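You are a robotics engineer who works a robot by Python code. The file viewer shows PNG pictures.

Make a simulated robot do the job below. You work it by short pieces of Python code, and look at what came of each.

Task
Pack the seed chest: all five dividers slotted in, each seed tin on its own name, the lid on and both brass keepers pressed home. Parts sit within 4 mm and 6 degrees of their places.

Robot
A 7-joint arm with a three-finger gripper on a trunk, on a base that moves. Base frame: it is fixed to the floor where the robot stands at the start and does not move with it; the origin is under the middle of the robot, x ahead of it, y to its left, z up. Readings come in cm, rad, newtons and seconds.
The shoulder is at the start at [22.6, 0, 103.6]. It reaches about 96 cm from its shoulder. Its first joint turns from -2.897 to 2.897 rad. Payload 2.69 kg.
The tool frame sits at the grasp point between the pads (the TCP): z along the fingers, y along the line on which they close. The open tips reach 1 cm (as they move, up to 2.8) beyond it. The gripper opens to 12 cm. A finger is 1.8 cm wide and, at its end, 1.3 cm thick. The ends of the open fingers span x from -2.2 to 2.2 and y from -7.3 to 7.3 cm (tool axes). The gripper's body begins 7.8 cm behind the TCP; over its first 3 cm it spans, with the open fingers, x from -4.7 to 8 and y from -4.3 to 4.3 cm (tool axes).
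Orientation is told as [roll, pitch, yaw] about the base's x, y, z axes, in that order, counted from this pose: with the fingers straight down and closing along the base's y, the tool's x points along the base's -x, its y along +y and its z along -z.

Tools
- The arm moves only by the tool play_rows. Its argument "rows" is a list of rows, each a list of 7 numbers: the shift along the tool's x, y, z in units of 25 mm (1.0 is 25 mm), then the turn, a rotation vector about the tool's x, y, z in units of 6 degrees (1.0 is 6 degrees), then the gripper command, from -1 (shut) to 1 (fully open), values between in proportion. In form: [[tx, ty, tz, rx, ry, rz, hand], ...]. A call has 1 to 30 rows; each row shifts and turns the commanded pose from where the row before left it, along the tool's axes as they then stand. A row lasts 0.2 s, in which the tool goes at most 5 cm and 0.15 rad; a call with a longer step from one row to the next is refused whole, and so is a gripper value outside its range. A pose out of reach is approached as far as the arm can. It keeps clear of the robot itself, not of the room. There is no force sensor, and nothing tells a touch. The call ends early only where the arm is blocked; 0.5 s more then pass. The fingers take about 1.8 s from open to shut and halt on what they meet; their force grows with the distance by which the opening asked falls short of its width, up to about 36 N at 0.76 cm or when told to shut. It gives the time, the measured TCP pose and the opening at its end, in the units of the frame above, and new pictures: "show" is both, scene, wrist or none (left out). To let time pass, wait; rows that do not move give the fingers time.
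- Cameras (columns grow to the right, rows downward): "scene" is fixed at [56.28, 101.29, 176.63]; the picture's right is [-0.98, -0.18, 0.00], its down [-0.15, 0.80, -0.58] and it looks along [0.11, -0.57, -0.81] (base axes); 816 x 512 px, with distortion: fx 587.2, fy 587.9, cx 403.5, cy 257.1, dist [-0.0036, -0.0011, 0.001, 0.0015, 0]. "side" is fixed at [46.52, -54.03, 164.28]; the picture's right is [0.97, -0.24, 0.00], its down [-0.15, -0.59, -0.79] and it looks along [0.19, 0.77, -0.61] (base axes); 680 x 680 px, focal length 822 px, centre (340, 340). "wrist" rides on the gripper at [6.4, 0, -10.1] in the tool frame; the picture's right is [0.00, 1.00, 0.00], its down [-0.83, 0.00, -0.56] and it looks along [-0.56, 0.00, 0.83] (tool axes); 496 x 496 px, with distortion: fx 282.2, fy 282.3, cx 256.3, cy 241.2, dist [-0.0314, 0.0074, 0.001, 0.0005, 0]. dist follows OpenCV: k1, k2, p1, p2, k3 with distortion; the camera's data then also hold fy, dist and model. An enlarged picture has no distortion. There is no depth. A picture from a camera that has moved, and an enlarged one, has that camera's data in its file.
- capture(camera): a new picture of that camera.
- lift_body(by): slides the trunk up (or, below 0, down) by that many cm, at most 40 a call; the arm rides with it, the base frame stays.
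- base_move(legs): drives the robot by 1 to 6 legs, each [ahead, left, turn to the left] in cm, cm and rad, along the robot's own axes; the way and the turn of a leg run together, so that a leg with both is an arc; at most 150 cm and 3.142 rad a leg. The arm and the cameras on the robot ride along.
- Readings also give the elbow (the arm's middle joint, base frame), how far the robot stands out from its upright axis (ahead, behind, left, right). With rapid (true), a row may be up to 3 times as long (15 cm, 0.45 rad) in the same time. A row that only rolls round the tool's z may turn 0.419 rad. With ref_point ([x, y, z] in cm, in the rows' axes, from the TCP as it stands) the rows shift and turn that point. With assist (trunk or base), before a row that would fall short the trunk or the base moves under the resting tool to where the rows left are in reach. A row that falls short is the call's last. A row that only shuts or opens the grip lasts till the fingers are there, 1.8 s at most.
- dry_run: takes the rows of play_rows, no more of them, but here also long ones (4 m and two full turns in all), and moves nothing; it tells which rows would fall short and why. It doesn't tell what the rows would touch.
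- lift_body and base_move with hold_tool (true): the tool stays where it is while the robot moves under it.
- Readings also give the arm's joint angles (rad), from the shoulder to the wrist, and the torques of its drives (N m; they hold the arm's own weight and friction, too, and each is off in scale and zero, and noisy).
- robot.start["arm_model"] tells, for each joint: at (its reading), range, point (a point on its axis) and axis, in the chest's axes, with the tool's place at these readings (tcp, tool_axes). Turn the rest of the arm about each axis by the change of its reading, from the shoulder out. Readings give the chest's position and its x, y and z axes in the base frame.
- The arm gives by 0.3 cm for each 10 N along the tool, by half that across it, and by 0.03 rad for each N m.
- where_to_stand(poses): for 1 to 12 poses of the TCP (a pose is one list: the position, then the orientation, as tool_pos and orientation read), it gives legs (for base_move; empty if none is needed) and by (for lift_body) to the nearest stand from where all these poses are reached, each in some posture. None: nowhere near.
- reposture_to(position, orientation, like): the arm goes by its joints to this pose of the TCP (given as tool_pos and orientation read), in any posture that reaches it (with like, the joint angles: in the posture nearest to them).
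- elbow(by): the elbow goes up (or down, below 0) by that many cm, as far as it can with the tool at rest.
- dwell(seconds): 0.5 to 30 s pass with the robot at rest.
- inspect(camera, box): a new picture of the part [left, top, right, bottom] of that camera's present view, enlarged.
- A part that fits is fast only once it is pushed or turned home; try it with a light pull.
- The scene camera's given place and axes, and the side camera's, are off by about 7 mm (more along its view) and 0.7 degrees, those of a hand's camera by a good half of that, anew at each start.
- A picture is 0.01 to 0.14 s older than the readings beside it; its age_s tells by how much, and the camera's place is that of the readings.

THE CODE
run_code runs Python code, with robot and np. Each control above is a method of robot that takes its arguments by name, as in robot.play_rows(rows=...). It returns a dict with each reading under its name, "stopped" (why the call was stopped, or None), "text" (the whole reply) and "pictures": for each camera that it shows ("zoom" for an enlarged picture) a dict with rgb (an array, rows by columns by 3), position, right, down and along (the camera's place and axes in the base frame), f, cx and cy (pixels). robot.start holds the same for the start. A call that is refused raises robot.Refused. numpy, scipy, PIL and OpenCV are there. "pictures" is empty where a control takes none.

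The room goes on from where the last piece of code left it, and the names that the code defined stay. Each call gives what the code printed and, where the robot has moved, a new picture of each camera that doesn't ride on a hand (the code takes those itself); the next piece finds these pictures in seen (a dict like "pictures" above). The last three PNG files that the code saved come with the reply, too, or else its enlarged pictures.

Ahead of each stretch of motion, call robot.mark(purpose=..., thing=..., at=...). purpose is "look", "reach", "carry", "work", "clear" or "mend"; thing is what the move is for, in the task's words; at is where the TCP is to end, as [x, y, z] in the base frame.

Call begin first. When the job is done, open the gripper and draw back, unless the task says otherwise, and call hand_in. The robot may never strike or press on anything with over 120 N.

Request:
begin()

```text
The code runs in /workdir/runs/start0.
t: 0.0
tool_pos: [41.39, -25.43, 111.27]
orientation: [-0.002, 0.0, 0.0]
opening: 12.02
joint angles: [-0.229, 1.969, 0.881, 2.014, 0.867, 1.943, 1.073]
joint torques: [0.35, 17.45, -8.85, -4.48, 0.07, 0.03, 0.08]
elbow: [54.67, 4.44, 119.52]
trunk travel left (down, up): [-61.3, 0.0]
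robot x, y, heading: [0.01, -0.05, 0.001]
stands out: [62.4, 30.6, 30.6, 33.5]
chest position: [12.61, 0.1, 103.61]
chest axes: [[1.0, 0.0, 0.0], [0.0, 1.0, 0.0], [0.0, 0.0, 1.0]]
at 0 s; pictures: scene, side
```

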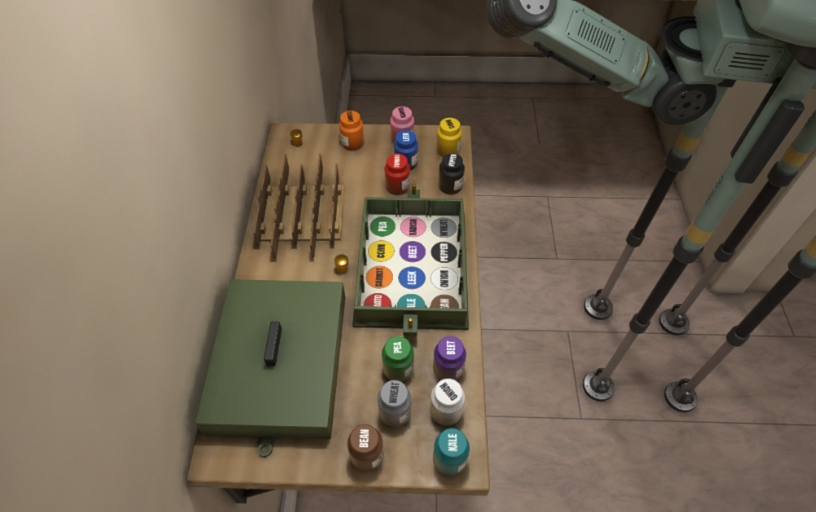

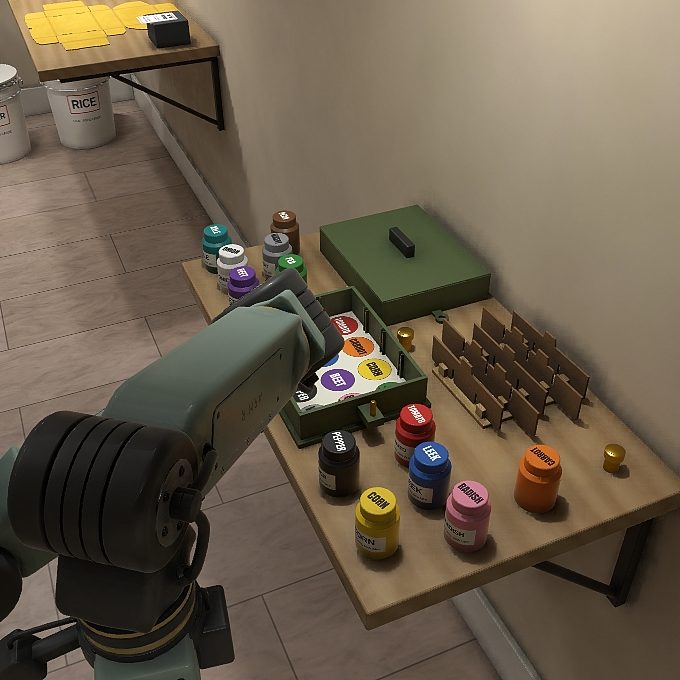

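```python
import json
print({k:(v if k not in('pictures',) else list(v.keys())) for k,v in robot.start.items()})
for k,p in robot.start['pictures'].items():
    print(k,{a:b for a,b in p.items() if a!='rgb'})
from PIL import Image
def save(p,name):
    Image.fromarray(p['rgb'] if isinstance(p,dict) else p).save(name)
r=robot.inspect(camera='scene',box=[335,175,485,345]); z1=r['pictures']['zoom']; save(z1,'a.png'); print(z1['rgb'].shape,{a:b for a,b in z1.items() if a!='rgb'})
r=robot.inspect(camera='scene',box=[235,140,365,280]); z2=r['pictures']['zoom']; save(z2,'b.png')
r=robot.inspect(camera='side',box=[420,295,600,450]); z3=r['pictures']['zoom']; save(z3,'c.png')
```

```text
{'stopped': None, 'text': 't: 0.0\ntool_pos: [41.39, -25.43, 111.27]\norientation: [-0.002, 0.0, 0.0]\nopening: 12.02\njoint angles: [-0.229, 1.969, 0.881, 2.014, 0.867, 1.943, 1.073]\njoint torques: [0.35, 17.45, -8.85, -4.48, 0.07, 0.03, 0.08]\nelbow: [54.67, 4.44, 119.52]\ntrunk travel left (down, up): [-61.3, 0.0]\nrobot x, y, heading: [0.01, -0.05, 0.001]\nstands out: [62.4, 30.6, 30.6, 33.5]\nchest position: [12.61, 0.1, 103.61]\nchest axes: [[1.0, 0.0, 0.0], [0.0, 1.0, 0.0], [0.0, 0.0, 1.0]]', 't': 0.0, 'tool_pos': [41.39, -25.43, 111.27], 'orientation': [-0.002, 0.0, 0.0], 'opening': 12.02, 'joint angles': [-0.229, 1.969, 0.881, 2.014, 0.867, 1.943, 1.073], 'joint torques': [0.35, 17.45, -8.85, -4.48, 0.07, 0.03, 0.08], 'elbow': [54.67, 4.44, 119.52], 'trunk travel left (down, up)': [-61.3, 0.0], 'robot x, y, heading': [0.01, -0.05, 0.001], 'stands out': [62.4, 30.6, 30.6, 33.5], 'chest position': [12.61, 0.1, 103.61], 'chest axes': [[1.0, 0.0, 0.0], [0.0, 1.0, 0.0], [0.0, 0.0, 1.0]], 'pictures': ['scene', 'wrist', 'side'], 'arm_model': {'at': [-0.22899, 1.96943, 0.88069, 2.01411, 0.86778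, 1.94273, 1.07338], 'range': [[-2.86234, 2.86234], [-1.15192, 2.16421], [-2.56563, 2.56563], [0.03491, 2.56563], [-2.86234, 2.86234], [-2.00713, 2.00713], [-3.00197, 3.00197]], 'point': [[10.0, 0.0, 10.0], [10.0, 0.0, 0.0], [19.69, 2.26, 4.19], [42.08, 4.69, 16.04], [39.73, -5.3, 22.35], [28.85, -25.35, 31.25], [28.85, -25.35, 24.25]], 'axis': [[0.0, 0.0, -1.0], [0.2271, -0.9739, 0.0], [0.8976, 0.2093, 0.3881], [0.436, -0.5521, -0.7107], [-0.4442, -0.8189, 0.3636], [0.879, -0.4768, 0.0], [-0.0001, -0.0002, -1.0]], 'slides': [False, False, False, False, False, False, False], 'tcp': [28.85, -25.35, 7.71], 'tool_axes': [[-1.0, -0.0004, 0.0001], [-0.0004, 1.0, -0.0002], [-0.0001, -0.0002, -1.0]]}}
scene {'position': array([ 56.28, 101.29, 176.63]), 'right': array([-0.9832, -0.1825,  0.    ]), 'down': array([-0.148 ,  0.7975, -0.5848]), 'along': array([ 0.1067, -0.575 , -0.8112]), 'f': 587.2, 'cx': 403.5, 'cy': 257.1, 'fy': 587.9, 'dist': array([-0.0036, -0.0011,  0.001 ,  0.0015,  0.    ]), 'model': 'radial', 'age_s': 0.087}
wrist {'position': array([ 34.98, -25.48, 121.49]), 'right': array([-6.2e-03,  1.0e+00, -4.0e-04]), 'down': array([0.8319, 0.0054, 0.5548]), 'along': array([ 0.5548,  0.0032, -0.8319]), 'f': 282.2, 'cx': 256.3, 'cy': 241.2, 'fy': 282.3, 'dist': array([-0.0314,  0.0074,  0.001 ,  0.0005,  0.    ]), 'model': 'radial', 'age_s': 0.079}
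side {'position': array([ 46.52, -54.03, 164.28]), 'right': array([ 0.9701, -0.2428,  0.    ]), 'down': array([-0.1473, -0.5888, -0.7948]), 'along': array([ 0.1929,  0.771 , -0.6069]), 'f': 821.5, 'cx': 340.0, 'cy': 340.0, 'age_s': 0.078}
(510, 816, 3) {'position': array([ 56.28, 101.29, 176.63]), 'right': array([-0.9832, -0.1825,  0.    ]), 'down': array([-0.148 ,  0.7975, -0.5848]), 'along': array([ 0.1067, -0.575 , -0.8112]), 'f': 1763.3, 'cx': 388.5, 'cy': 246.4, 'age_s': 0.087}
at 0 s; pictures: a.png, b.png, c.png
```

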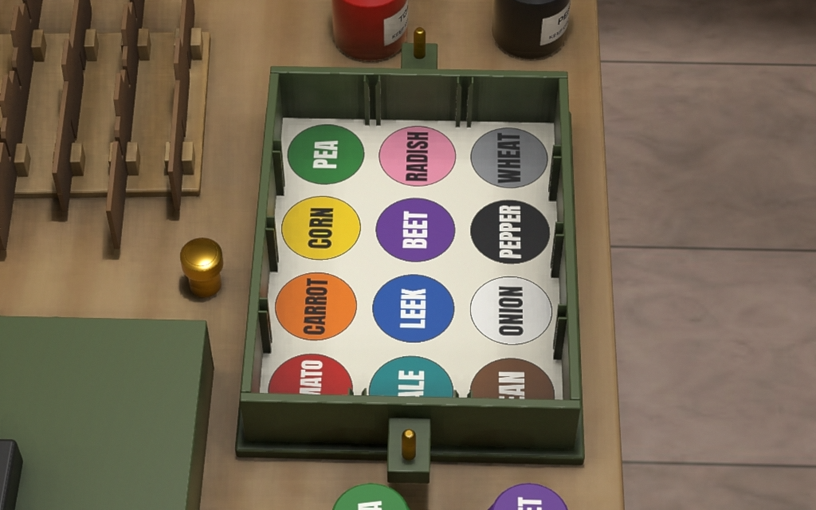

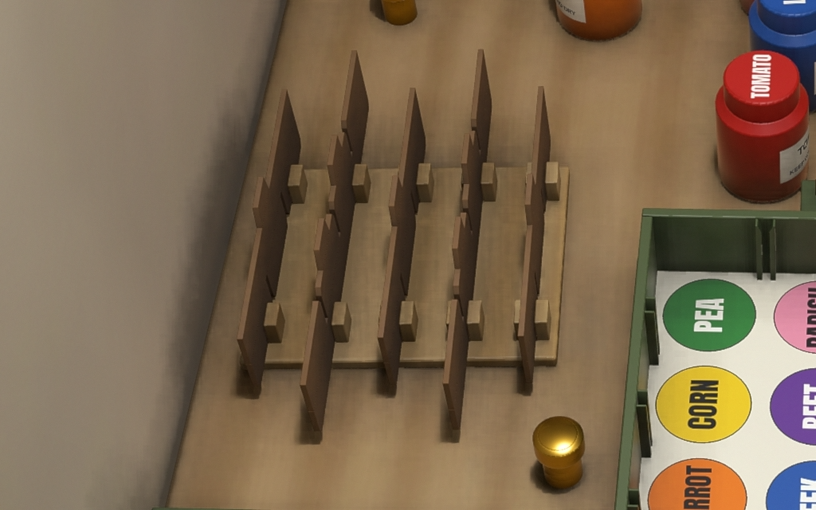

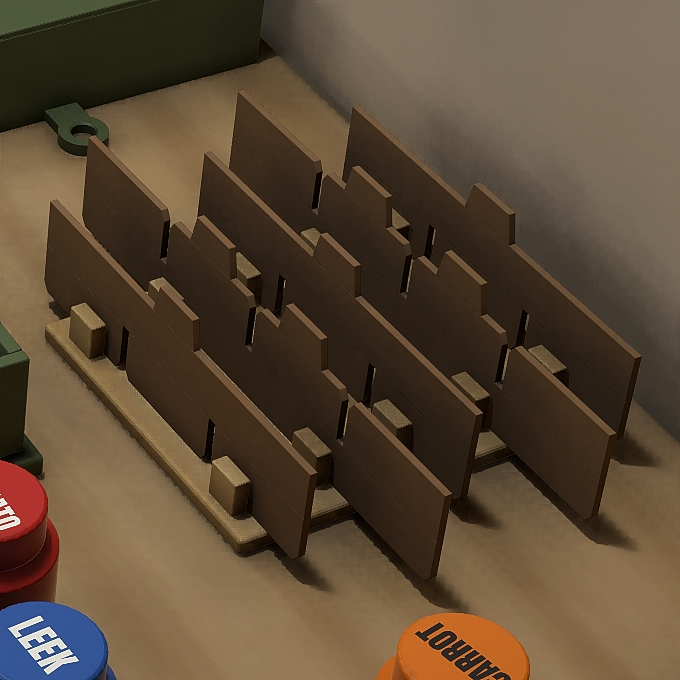

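```python
W0=robot.capture(camera='wrist')['pictures']['wrist']; Image.fromarray(W0['rgb']).resize((992,992),Image.LANCZOS).save('a.png')
r=robot.inspect(camera='side',box=[280,280,450,460]); z4=r['pictures']['zoom']; save(z4,'b.png')
r=robot.inspect(camera='side',box=[310,190,510,340]); z5=r['pictures']['zoom']; save(z5,'c.png')
```

```text
at 0 s; pictures: a.png, b.png, c.png
```

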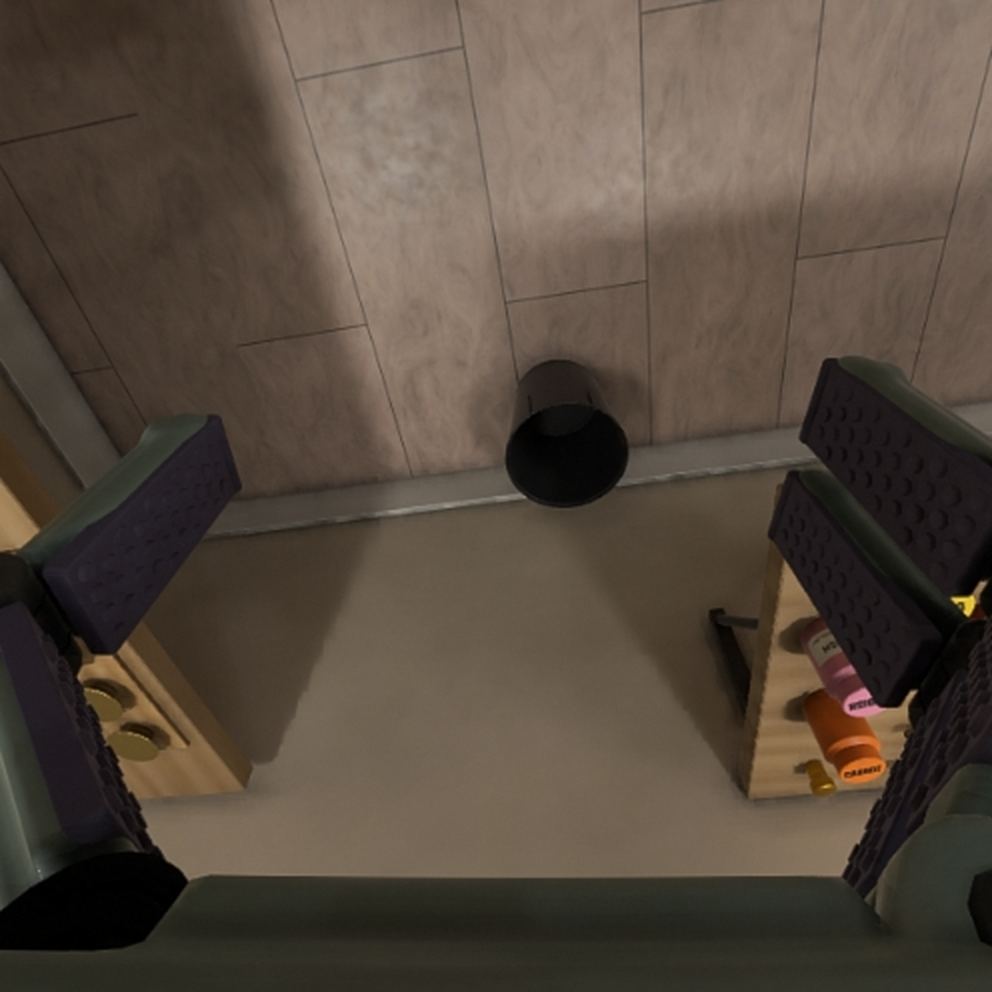

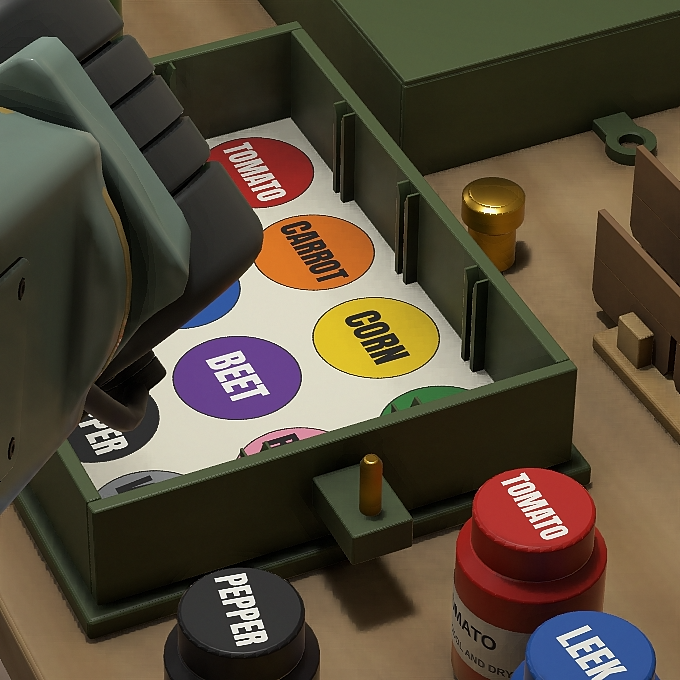

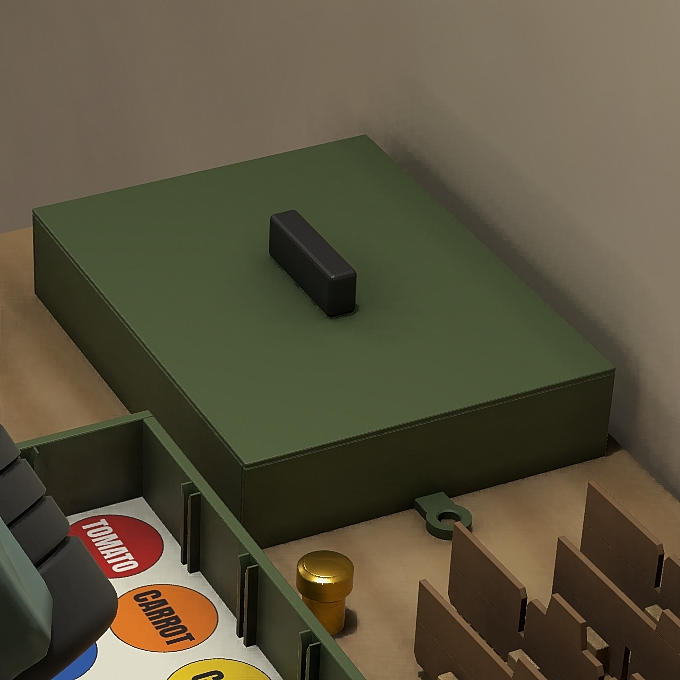

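```python
import cv2
from scipy.spatial.transform import Rotation as Rot
from scipy.optimize import least_squares
np.set_printoptions(precision=2,suppress=True,linewidth=160)
def camR(c):
    R=np.array([c['right'],c['down'],c['along']],float)
    u,s,vt=np.linalg.svd(R); return u@vt
def camK(c): return np.array([[c['f'],0,c['cx']],[0,c.get('fy',c['f']),c['cy']],[0,0,1.]])
def ray(c,px):
    d=c.get('dist',None)
    if d is None: d=np.zeros(5)
    n=cv2.undistortPoints(np.array(px,float).reshape(1,1,2),camK(c),np.array(d,float)).ravel()
    v=camR(c).T@np.array([n[0],n[1],1.]); return np.array(c['position'],float),v/np.linalg.norm(v)
def proj(c,P):
    P=np.atleast_2d(np.array(P,float)); q=(P-np.array(c['position']))@camR(c).T
    x=q[:,0]/q[:,2]; y=q[:,1]/q[:,2]
    d=c.get('dist',None)
    if d is not None:
        k1,k2,p1,p2,k3=d; r2=x*x+y*y; g=1+k1*r2+k2*r2*r2+k3*r2**3
        x,y=x*g+2*p1*x*y+p2*(r2+2*x*x), y*g+p1*(r2+2*y*y)+2*p2*x*y
    return np.stack([c['f']*x+c['cx'],c.get('fy',c['f'])*y+c['cy']],1)
def tri(*obs):
    A=np.zeros((3,3));b=np.zeros(3);rs=[ray(c,p) for c,p in obs]
    for o,v in rs:
        M=np.eye(3)-np.outer(v,v);A+=M;b+=M@o
    P=np.linalg.solve(A,b)
    return P,max(np.linalg.norm(np.cross(P-o,v)) for o,v in rs)
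def onz(c,px,z):
    o,v=ray(c,px); return o+v*(z-o[2])/v[2]
S0=robot.start['pictures']['scene'];D0=robot.start['pictures']['side']
for n,a,b in [('c x+ y-',(z1,(272,68)),(z4,(577,363))),('c x- y-',(z1,(568,73)),(z4,(88,505))),('c x+ y+',(z1,(240,393)),(z4,(298,22))),('pin y-',(z1,(419,29)),(z4,(371,457))),
  ('corn lab',(z1,(321,228)),(z4,(376,337))),('beet lab',(z1,(415,230)),(z4,(237,377))),('carrot lab',(z1,(315,306)),(z4,(314,252))),
  ('keeper1',(z1,(201,252)),(z4,(493,196))),('lid x- y-',(S0,(345,282)),(z5,(246,465))),('lid x+ y-',(S0,(231,280)),(z5,(615,369))),('lid x- y+',(S0,(331,429)),(z5,(33,210))),('lid x+ y+',(S0,(199,425)),(z5,(366,135))),
  ('table x- y-',(S0,(470,126)),(D0,(366,615))),('tomato',(S0,(397,161)),(D0,(416,414))),('pepper',(S0,(453,160)),(D0,(339,442))),('corn',(S0,(450,125)),(D0,(378,501))),('leek',(S0,(406,138)),(D0,(431,453))),('radish',(S0,(402,113)),(D0,(469,493))),('carrot',(S0,(350,117)),(D0,(541,458))),('keeper2',(S0,(296,133)),(D0,(614,451))),
  ('kale',(S0,(453,442)),(D0,(216,231))),('bean',(S0,(365,438)),(D0,(285,216))),('wheat',(S0,(394,392)),(D0,(277,239))),('onion',(S0,(449,391)),(D0,(231,251))),('pea',(S0,(397,348)),(D0,(291,260))),('beet',(S0,(451,347)),(D0,(242,273))),
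  ('d1 top y-',(z2,(541,87)),(z3,(311,474))),('d2 top y-',(z2,(481,50)),(z3,(447,494))),('d3 top y-',(z2,(413,89)),(z3,(477,413))),('d4 top y-',(z2,(354,52)),(z3,(613,433))),('d5 top y-',(z2,(286,91)),(z3,(638,356))),
  ('d1 top y+',(z2,(523,345)),(z3,(53,201))),('d2 top y+',(z2,(448,388)),(z3,(92,138))),('d3 top y+',(z2,(382,344)),(z3,(208,153))),('d4 top y+',(z2,(305,388)),(z3,(242,92))),('d5 top y+',(z2,(241,345)),(z3,(355,106)))]:
    print(n,*tri(a,b))
r=robot.inspect(camera='scene',box=[185,270,365,470]); z6=r['pictures']['zoom']; save(z6,'a.png')
r=robot.inspect(camera='scene',box=[335,310,495,485]); z7=r['pictures']['zoom']; save(z7,'b.png')
r=robot.inspect(camera='side',box=[310,390,640,580]); z8=r['pictures']['zoom']; save(z8,'c.png')
```

```text
c x+ y- [78.52 27.72 91.1 ] 0.9879910647339177
c x- y- [59.64 24.82 91.05] 0.9577244986243639
c x+ y+ [74.64 52.06 91.13] 0.727810836861625
pin y- [69.55 23.63 92.08] 0.9148333727541058
corn lab [73.55 36.48 86.43] 0.9186028403070432
beet lab [67.66 35.55 86.39] 0.9292787147465398
carrot lab [72.66 42.4  86.4 ] 0.8762082474399558
keeper1 [79.9  41.25 88.73] 0.8132725204057676
lid x- y- [77.72 47.21 90.64] 1.002075700645233
lid x+ y- [97.43 50.45 90.7 ] 0.8541897472456698
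lid x- y+ [73.55 73.11 90.43] 1.0192389993406312
lid x+ y+ [93.18 76.15 90.6 ] 0.9826068655309771
table x- y- [61.18 -2.8  85.29] 1.0945544560067537
tomato [73.8  18.79 93.06] 0.9385980851938319
pepper [62.98 16.47 92.96] 1.0484885166752866
corn [64.99  6.23 92.87] 1.0562787796185487
leek [73.32 11.81 92.98] 1.01871457958521
radish [75.45  4.54 93.14] 0.9473966443956725
carrot [85.98  7.67 93.07] 0.8252982861069117
keeper2 [97.87 10.11 88.89] 0.8803438850896254
kale [55.17 72.56 92.65] 0.78899019673683
bean [67.72 74.33 92.85] 0.8063161561035881
wheat [64.9  66.72 92.89] 0.7596262420785883
onion [56.77 65.03 92.77] 0.7599286323236537
pea [65.85 59.42 92.93] 0.777386758336903
beet [57.49 57.69 92.86] 0.7817288851992015
d1 top y- [86.23 19.43 90.73] 0.8926824792410961
d2 top y- [90.33 17.21 90.79] 0.9264021973437193
d3 top y- [93.24 20.89 90.79] 0.9011504367298047
d4 top y- [97.39 18.65 90.82] 0.9353009658301468
d5 top y- [100.24  22.29  90.82] 0.9601688351142214
d1 top y+ [82.79 37.17 90.35] 0.992800767177341
d2 top y+ [85.72 40.63 90.48] 0.9304051406560585
d3 top y+ [89.85 38.48 90.47] 0.9563570713923654
d4 top y+ [92.76 41.98 90.58] 0.9089552262734094
d5 top y+ [96.86 39.9  90.57] 0.9154341968257433
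at 0 s; pictures: a.png, b.png, c.png
```

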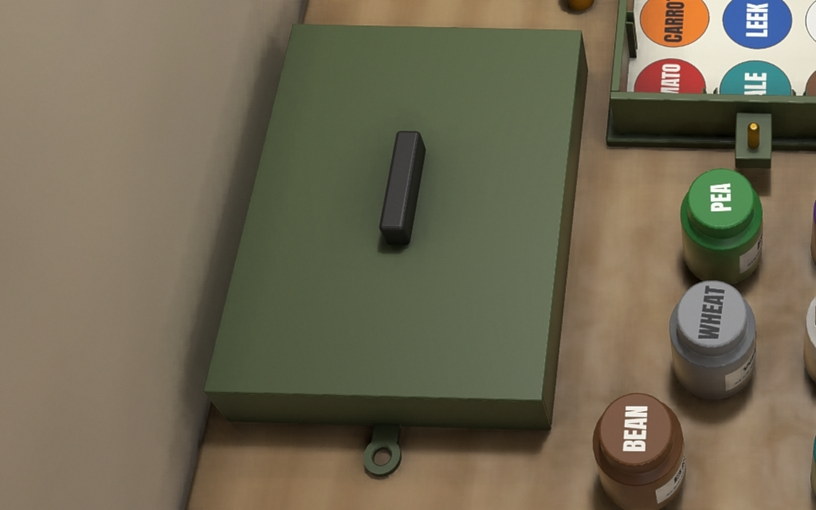

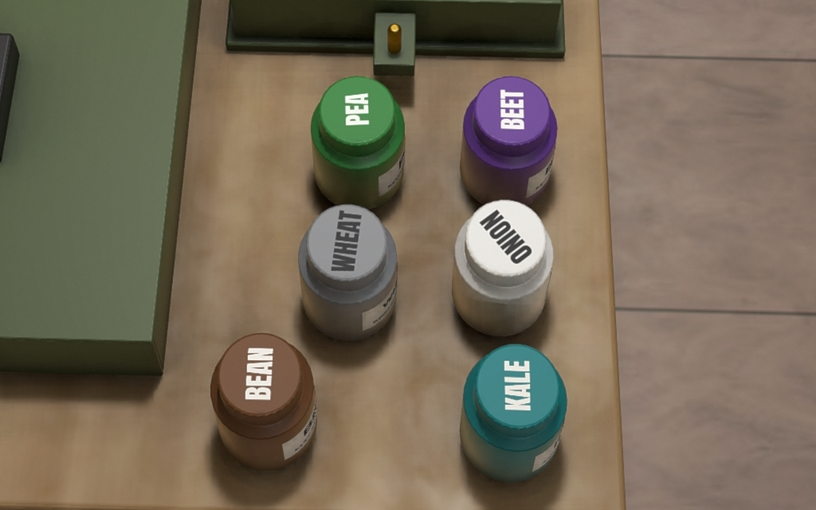

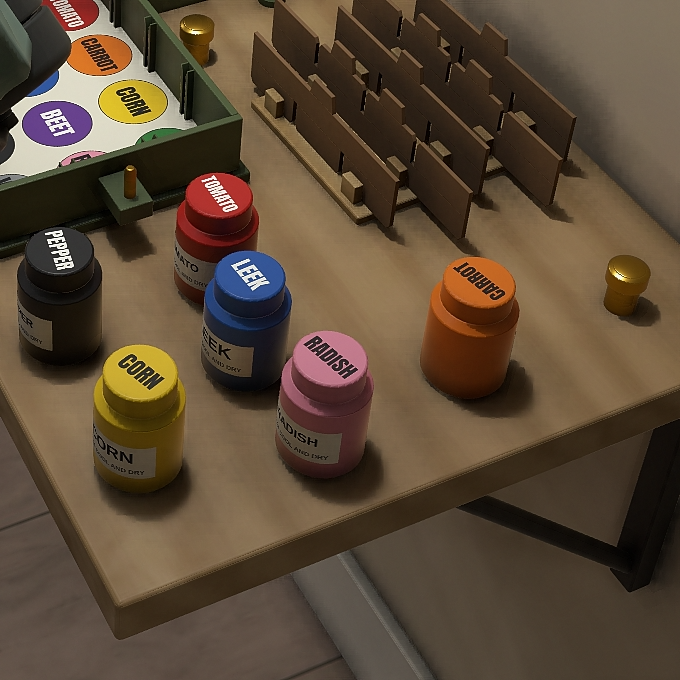

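```python
TH=np.radians(9.0)
def uv(P,th=None):
    th=TH if th is None else th
    P=np.array(P,float);c,s=np.cos(th),np.sin(th)
    return np.stack([P[...,0]*c+P[...,1]*s,-P[...,0]*s+P[...,1]*c,P[...,2]],-1)
def xy(U,th=None):
    return uv(U,-(TH if th is None else th))
for n,c,p,z in [('tbl far y-',S0,(270,124),85.3),('tbl far y+',S0,(189,481),85.3),('tbl near y-',S0,(470,126),85.3),('tbl near y+',S0,(489,489),85.3),('d5',S0,(265,164),90.7),('baseboard bottom',S0,(297,500),0),
    ('side tbl far',D0,(679,490),85.3),('side tbl far2',D0,(600,400),85.3),('side tbl near',D0,(366,615),85.3),('side near2',D0,(182,261),85.3),('side d5',z3,(638,356),90.7),('side base',D0,(457,602),0),('side base',D0,(505,678),0),('side base',D0,(180,190),0)]:
    print(n,uv(onz(c,p,z)))
r=robot.inspect(camera='scene',box=[170,100,370,300]); save(r['pictures']['zoom'],'a.png')
r=robot.inspect(camera='side',box=[500,400,680,640]); save(r['pictures']['zoom'],'b.png')
r=robot.inspect(camera='scene',box=[150,400,330,512]); save(r['pictures']['zoom'],'c.png')
```

```text
tbl far y- [104.83 -11.4   85.3 ]
tbl far y+ [104.41  67.75  85.3 ]
tbl near y- [ 58.96 -11.88  85.3 ]
tbl near y+ [59.31 67.66 85.3 ]
d5 [101.94   6.67  90.7 ]
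baseboard bottom [103.02  50.17   0.  ]
side tbl far [105.5  -11.51  85.3 ]
side tbl far2 [106.98   6.66  85.3 ]
side tbl near [ 61.09 -12.51  85.3 ]
side near2 [60.88 67.45 85.3 ]
side d5 [103.84   6.67  90.7 ]
side base [107.46  34.34   0.  ]
side base [107.54  13.75   0.  ]
side base [ 99.87 262.92   0.  ]
at 0 s; pictures: a.png, b.png, c.png
```

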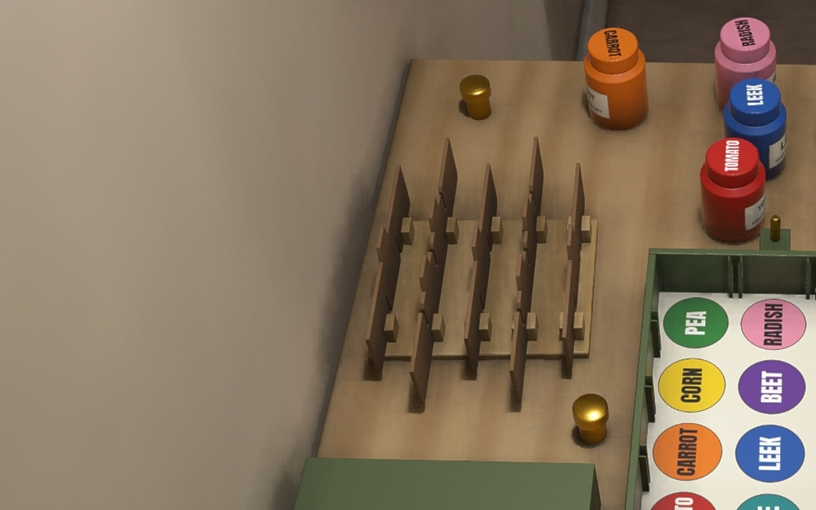

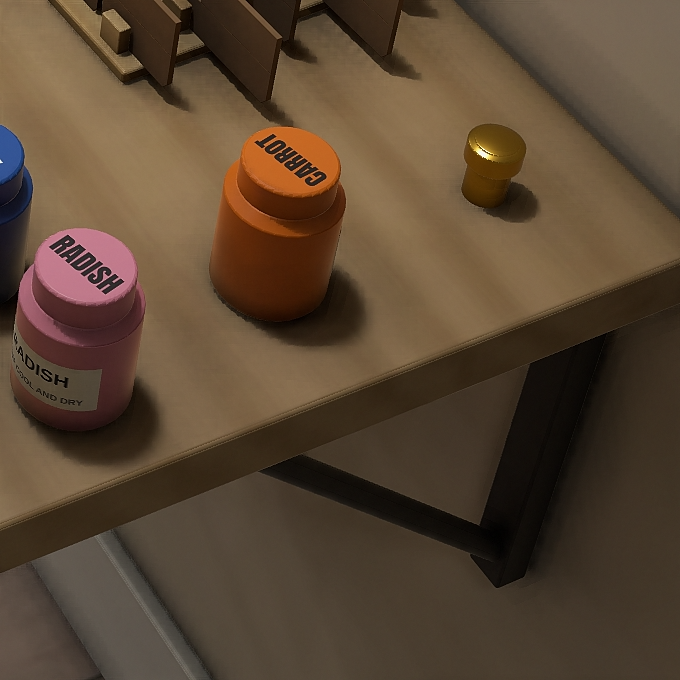

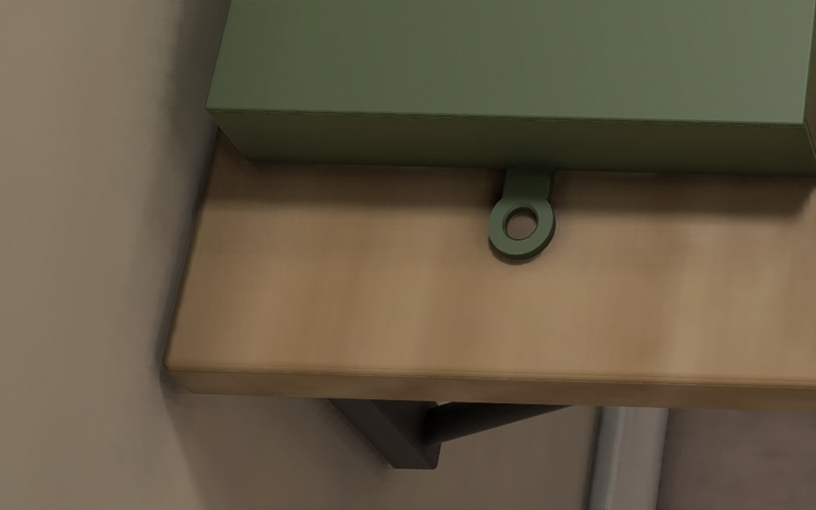

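```python
AM=robot.start['arm_model']
q0=np.array(AM['at']);PT=np.array(AM['point']);AX=np.array(AM['axis']);AX/=np.linalg.norm(AX,axis=1)[:,None];QR=np.array(AM['range'])
T0=np.array(AM['tcp']);R0t=np.array(AM['tool_axes']).T
def fk(q):
    R=np.eye(3);t=np.zeros(3);pts=[]
    for i in range(7):
        pts.append(R@PT[i]+t)
        Ri=Rot.from_rotvec(AX[i]*(q[i]-q0[i])).as_matrix()
        t=t+R@(PT[i]-Ri@PT[i]);R=R@Ri
    return R@T0+t,R@R0t,np.array(pts)
RD=np.diag([-1.,1,-1])
def ori2R(o): return Rot.from_euler('xyz',o).as_matrix()@RD
def R2ori(R): return Rot.from_matrix(R@RD).as_euler('xyz')
def ik(p,R,qi,ez=None):
    def f(q):
        a,b,pts=fk(q)
        r=[*(a-p),*(20*Rot.from_matrix(b@R.T).as_rotvec()),*(0.05*(q-qi))]
        if ez is not None: r.append(0.05*(pts[3][2]-ez))
        return r
    s=least_squares(f,np.clip(qi,QR[:,0]+1e-3,QR[:,1]-1e-3),bounds=(QR[:,0],QR[:,1]));return s.x,np.linalg.norm(s.fun[:6])
bu,bv=16.5,24
for n,U,yaw in [('d2',(92,15,93),90),('d4 up',(99,15,101),90),('chest L',(69.3,27.4,94),90),('chest L up',(69.3,27.4,102),90),('chest S',(72.3,21.4,94),0),('cell near',(66.3,24.4,96),0),('cell near up',(66.3,24.4,106),0),('cell near up',(66.3,24.4,106),90),('kale',(65.8,63,95),0),('corn',(65.2,-4,95),0),('lid',(94,47.6,94),90),('k2',(98.2,-5.3,91),0),('k2 up',(98.2,-5.3,101),0),('pin',(72.3,12.5,95),0),('pin',(72.3,42.5,95),0)]:
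    p=np.array([U[0]-bu-12.6,U[1]-bv,U[2]-103.6]);q,e=ik(p,ori2R([0,0,np.radians(yaw)]),q0,ez=15)
    print(n,yaw,q,round(e,2),'elbow',fk(q)[2][3]+[bu+12.6,bv,103.6])
print(robot.dry_run(rows=[[0,1,0,0,0,0,1]])['text'])
```

```text
d2 90 [-0.66  2.01  1.66  1.6   1.13  1.47  0.67] 0.0 elbow [ 67.17  41.22 118.57]
d4 up 90 [-0.47  2.    1.62  1.16  1.15  1.7   0.86] 0.0 elbow [ 69.9   35.64 118.57]
chest L 90 [-1.43  1.97  1.25  2.38  1.07  1.5   0.58] 0.0 elbow [ 47.1   55.94 118.58]
chest L up 90 [-1.39  1.95  1.04  2.25  0.94  1.71  0.57] 0.0 elbow [ 47.91  55.72 118.58]
chest S 0 [-1.18  1.97  1.3   2.29  1.09  1.5   1.99] 0.0 elbow [ 54.72  52.99 118.56]
cell near 0 [-1.39  1.96  1.12  2.43  0.99  1.54  2.02] 0.0 elbow [ 48.14  55.67 118.55]
cell near up 0 [-1.3   1.94  0.88  2.24  0.84  1.82  1.98] 0.0 elbow [ 50.37  54.96 118.54]
cell near up 90 [-1.31  1.94  0.88  2.24  0.84  1.81  0.41] 0.0 elbow [ 50.32  54.95 118.59]
kale 0 [-1.82  1.52  1.14  1.87  1.51  2.01  3.  ] 2.22 elbow [ 33.37  59.72 103.4 ]
corn 0 [-0.34  1.98  1.36  2.13  1.11  1.53  1.32] 0.0 elbow [ 71.11  31.69 118.58]
lid 90 [-1.06  2.02  1.78  1.31  1.08  1.5   1.39] 0.0 elbow [ 58.    50.98 118.55]
k2 0 [0.06 2.05 2.19 0.98 0.82 1.4  2.33] 0.0 elbow [ 71.74  19.07 118.39]
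k2 up 0 [0.07 2.03 1.87 0.79 1.04 1.69 2.33] 0.0 elbow [ 71.61  18.46 118.47]
pin 0 [-0.89  1.97  1.3   2.22  1.09  1.53  1.76] 0.0 elbow [ 62.38  47.29 118.57]
pin 0 [-1.67  1.98  1.35  2.14  1.11  1.53  2.64] 0.0 elbow [ 39.13  56.94 118.55]
every row is in reach
at 0 s; pictures: scene, side
```

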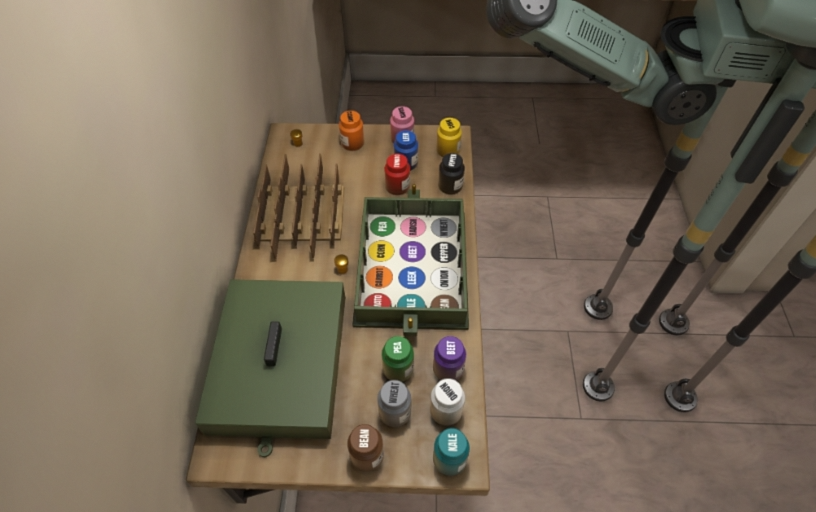

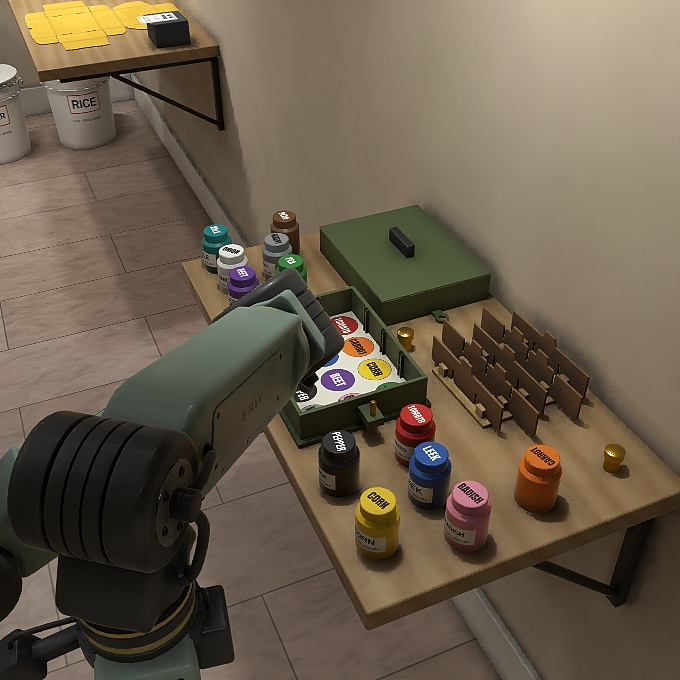

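```python
tgt=xy([16.5,25,0]);h=TH/2
a=(tgt[0]*np.cos(h)+tgt[1]*np.sin(h));l=(-tgt[0]*np.sin(h)+tgt[1]*np.cos(h))
robot.mark(purpose='reach',thing='long divider',at=[float(x) for x in xy([57.9,-0.4,111.3])])
r=robot.base_move(legs=[[float(a),float(l),float(TH)]]);print(r['text'])
W1=robot.capture(camera='wrist')['pictures']['wrist']; Image.fromarray(W1['rgb']).resize((992,992),Image.LANCZOS).save('a.png')
last=r
```

```text
t: 2.9
tool_pos: [57.36, 8.95, 111.24]
orientation: [0.001, 0.0, 0.157]
opening: 12.02
joint angles: [-0.229, 1.969, 0.881, 2.014, 0.867, 1.943, 1.073]
joint torques: [0.2, 17.43, -9.31, -4.75, 0.12, 0.08, 0.15]
elbow: [65.58, 40.51, 119.67]
trunk travel left (down, up): [-61.3, 0.0]
robot x, y, heading: [12.42, 27.65, 0.153]
stands out: [62.4, 30.6, 30.6, 33.5]
chest position: [24.85, 29.6, 103.65]
chest axes: [[0.9877, 0.1562, 0.0], [-0.1562, 0.9877, -0.0003], [0.0, 0.0003, 1.0]]
at 3 s; pictures: scene, side, a.png
```

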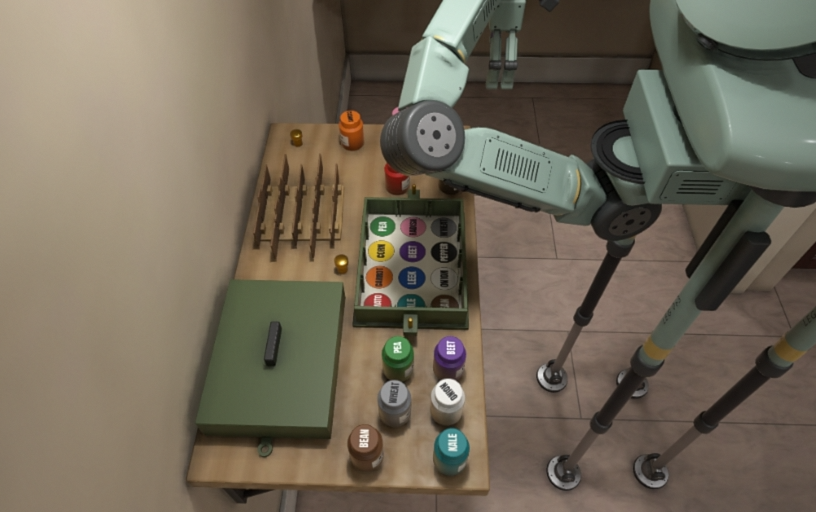

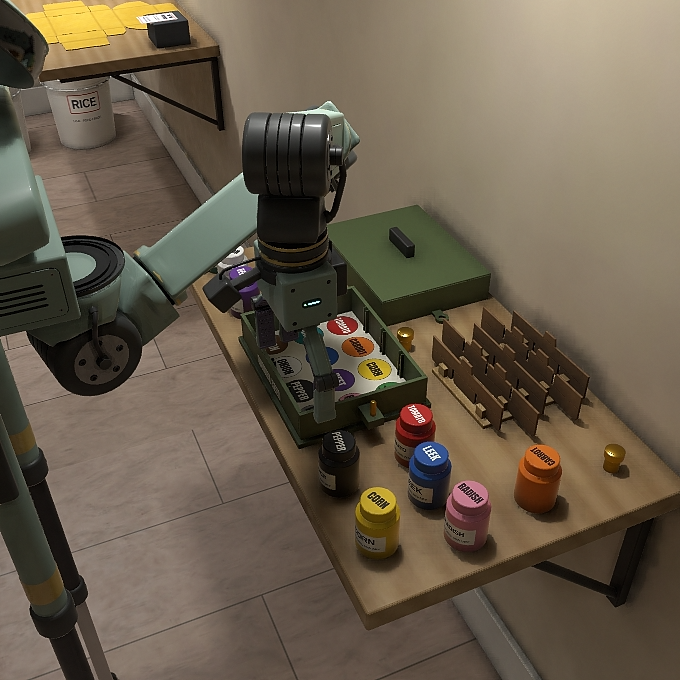

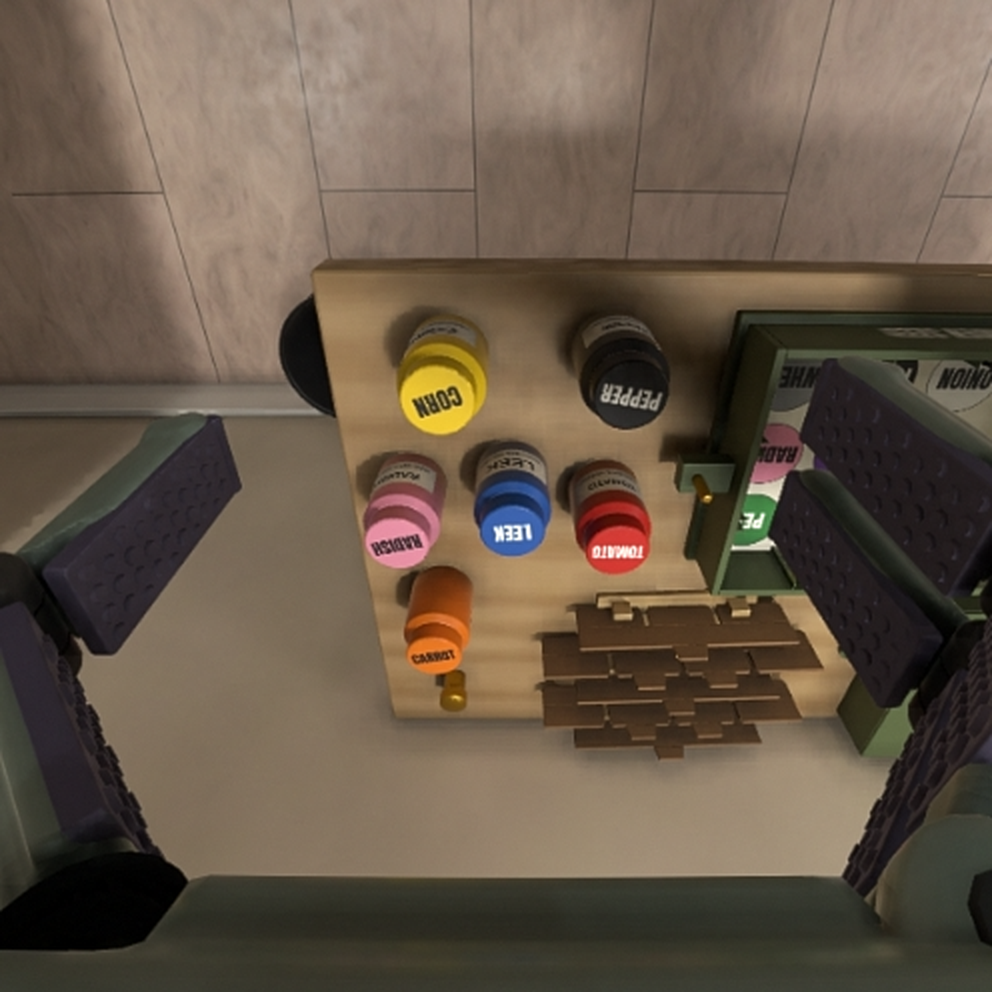

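```python
import time
def zoom(cam,box,name=None):
    p=robot.inspect(camera=cam,box=[int(b) for b in box])['pictures']['zoom']
    if name: save(p,name)
    return p
t0=time.time()
g1=zoom('side',[190,90,420,440],'a.png');print(time.time()-t0)
g2=zoom('wrist',[250,270,440,400],'b.png');print(time.time()-t0,{a:b for a,b in g2.items() if a!='rgb'},g2['rgb'].shape)
g3=zoom('scene',[440,0,580,100],'c.png');print(time.time()-t0)
print({a:b for a,b in W1.items() if a!='rgb'})
print(np.array2string(np.array([W1['right'],W1['down'],W1['along']]),precision=5))
```

```text
1.6392958164215088
2.638122797012329 {'position': array([ 50.82,   8.  , 121.58]), 'right': array([-0.16,  0.99,  0.  ]), 'down': array([0.82, 0.13, 0.56]), 'along': array([ 0.55,  0.09, -0.83]), 'f': 724.0, 'cx': 16.4, 'cy': 4.0, 'age_s': 0.094} (496, 496, 3)
4.142485857009888
{'position': array([ 50.82,   8.  , 121.58]), 'right': array([-0.16,  0.99,  0.  ]), 'down': array([0.82, 0.13, 0.56]), 'along': array([ 0.55,  0.09, -0.83]), 'f': 282.2, 'cx': 256.3, 'cy': 241.2, 'fy': 282.3, 'dist': array([-0.03,  0.01,  0.  ,  0.  ,  0.  ]), 'model': 'radial', 'age_s': 0.094}
[[-0.1613  0.9869  0.0009]
 [ 0.8205  0.1335  0.5559]
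 [ 0.5485  0.0904 -0.8313]]
at 3 s; pictures: a.png, b.png, c.png
```

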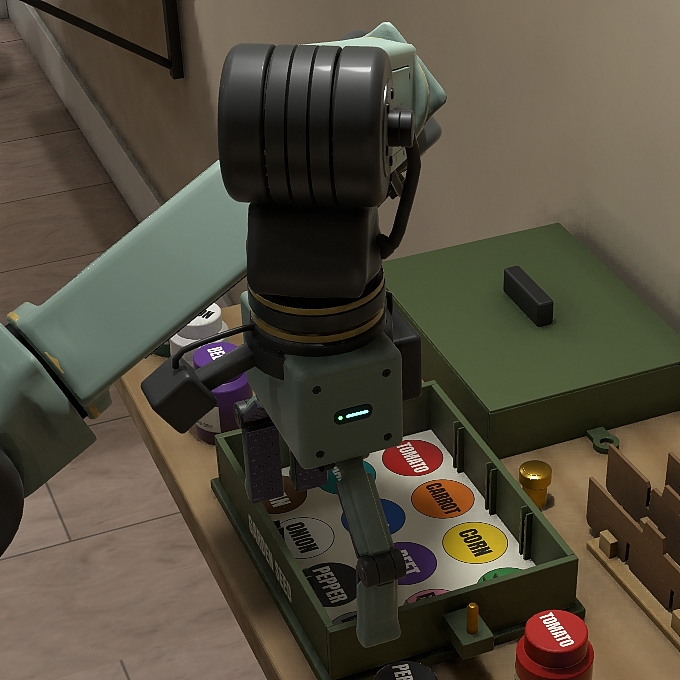

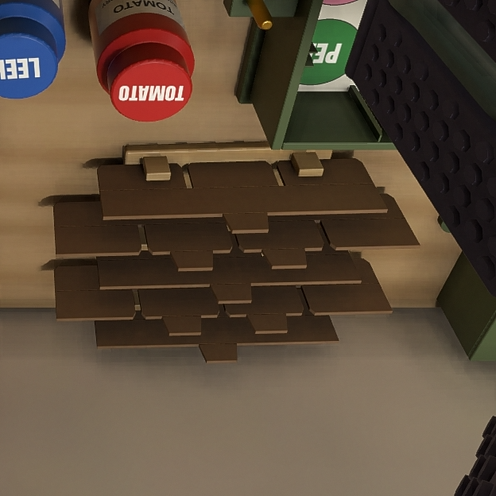

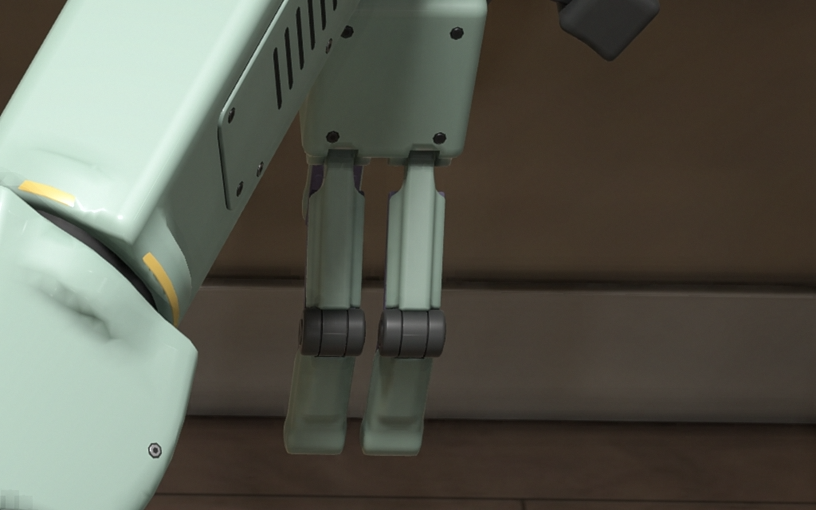

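```python
SZ={'scene':(816,512),'side':(680,680),'wrist':(496,496)}
def mosaic(cam,box,k):
    W,H=SZ[cam];tw,th=W/k,H/k
    l,t,r_,b=box;ov=4
    nx=max(1,int(np.ceil((r_-l-ov)/(tw-ov))));ny=max(1,int(np.ceil((b-t-ov)/(th-ov))))
    xs=np.linspace(l,max(l,r_-tw),nx);ys=np.linspace(t,max(t,b-th),ny)
    tiles=[zoom(cam,[x,y,min(W,x+int(tw)),min(H,y+int(th))]) for y in ys for x in xs]
    f=tiles[0]['f']
    x0=min(-p['cx']*f/p['f'] for p in tiles);y0=min(-p['cy']*f/p['f'] for p in tiles)
    x1=max((p['rgb'].shape[1]-p['cx'])*f/p['f'] for p in tiles);y1=max((p['rgb'].shape[0]-p['cy'])*f/p['f'] for p in tiles)
    w,h=int(round(x1-x0)),int(round(y1-y0));acc=np.zeros((h,w,3),np.float32);wt=np.zeros((h,w),np.float32)
    for p in tiles:
        s=f/p['f'];M=np.array([[s,0,-x0-s*p['cx']+0.5*(s-1)],[0,s,-y0-s*p['cy']+0.5*(s-1)]])
        hh,ww=p['rgb'].shape[:2];m=np.minimum.outer(np.minimum(np.arange(hh)+1,hh-np.arange(hh)),np.minimum(np.arange(ww)+1,ww-np.arange(ww))).astype(np.float32).clip(0,12)
        mw=cv2.warpAffine(m,M,(w,h));acc+=cv2.warpAffine(p['rgb'].astype(np.float32),M,(w,h),flags=cv2.INTER_CUBIC,borderMode=cv2.BORDER_REPLICATE)*mw[...,None];wt+=mw
    out={a:tiles[0][a] for a in('position','right','down','along')}
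    out.update(rgb=(acc/np.maximum(wt,1e-6)[...,None]).clip(0,255).astype(np.uint8),f=f,cx=-x0-0.5,cy=-y0-0.5,cam=cam,tool=(np.array(last['tool_pos']),np.array(last['orientation'])),opening=last['opening'],q=last['joint angles'])
    return out
V={}
V['s_chest']=mosaic('scene',[340,170,480,345],6)
V['s_rack']=mosaic('scene',[240,105,375,285],6)
V['s_left']=mosaic('scene',[335,325,480,485],6)
V['s_lid']=mosaic('scene',[190,270,355,465],4)
V['d_all']=mosaic('side',[300,290,650,570],5)
V['w1']=mosaic('wrist',[140,110,496,400],3)
for k,v in V.items(): print(k,v['rgb'].shape,v['f'],v['cx'],v['cy'])
save(V['s_chest'],'a.png');save(V['d_all'],'b.png');save(V['w1'],'c.png')
```

```text
s_chest (1043, 840, 3) 3521.9 380.79999999999995 522.0
s_rack (1072, 816, 3) 3511.4 980.0 910.2000000000002
s_left (954, 871, 3) 3524.0 411.3454243448139 -406.7420852380817
s_lid (777, 817, 3) 2341.3 853.410603017223 -51.9
d_all (1400, 1750, 3) 4107.3 199.5 249.5
w1 (884, 1076, 3) 838.4 349.6 401.7440545808967
at 3 s; pictures: a.png, b.png, c.png
```

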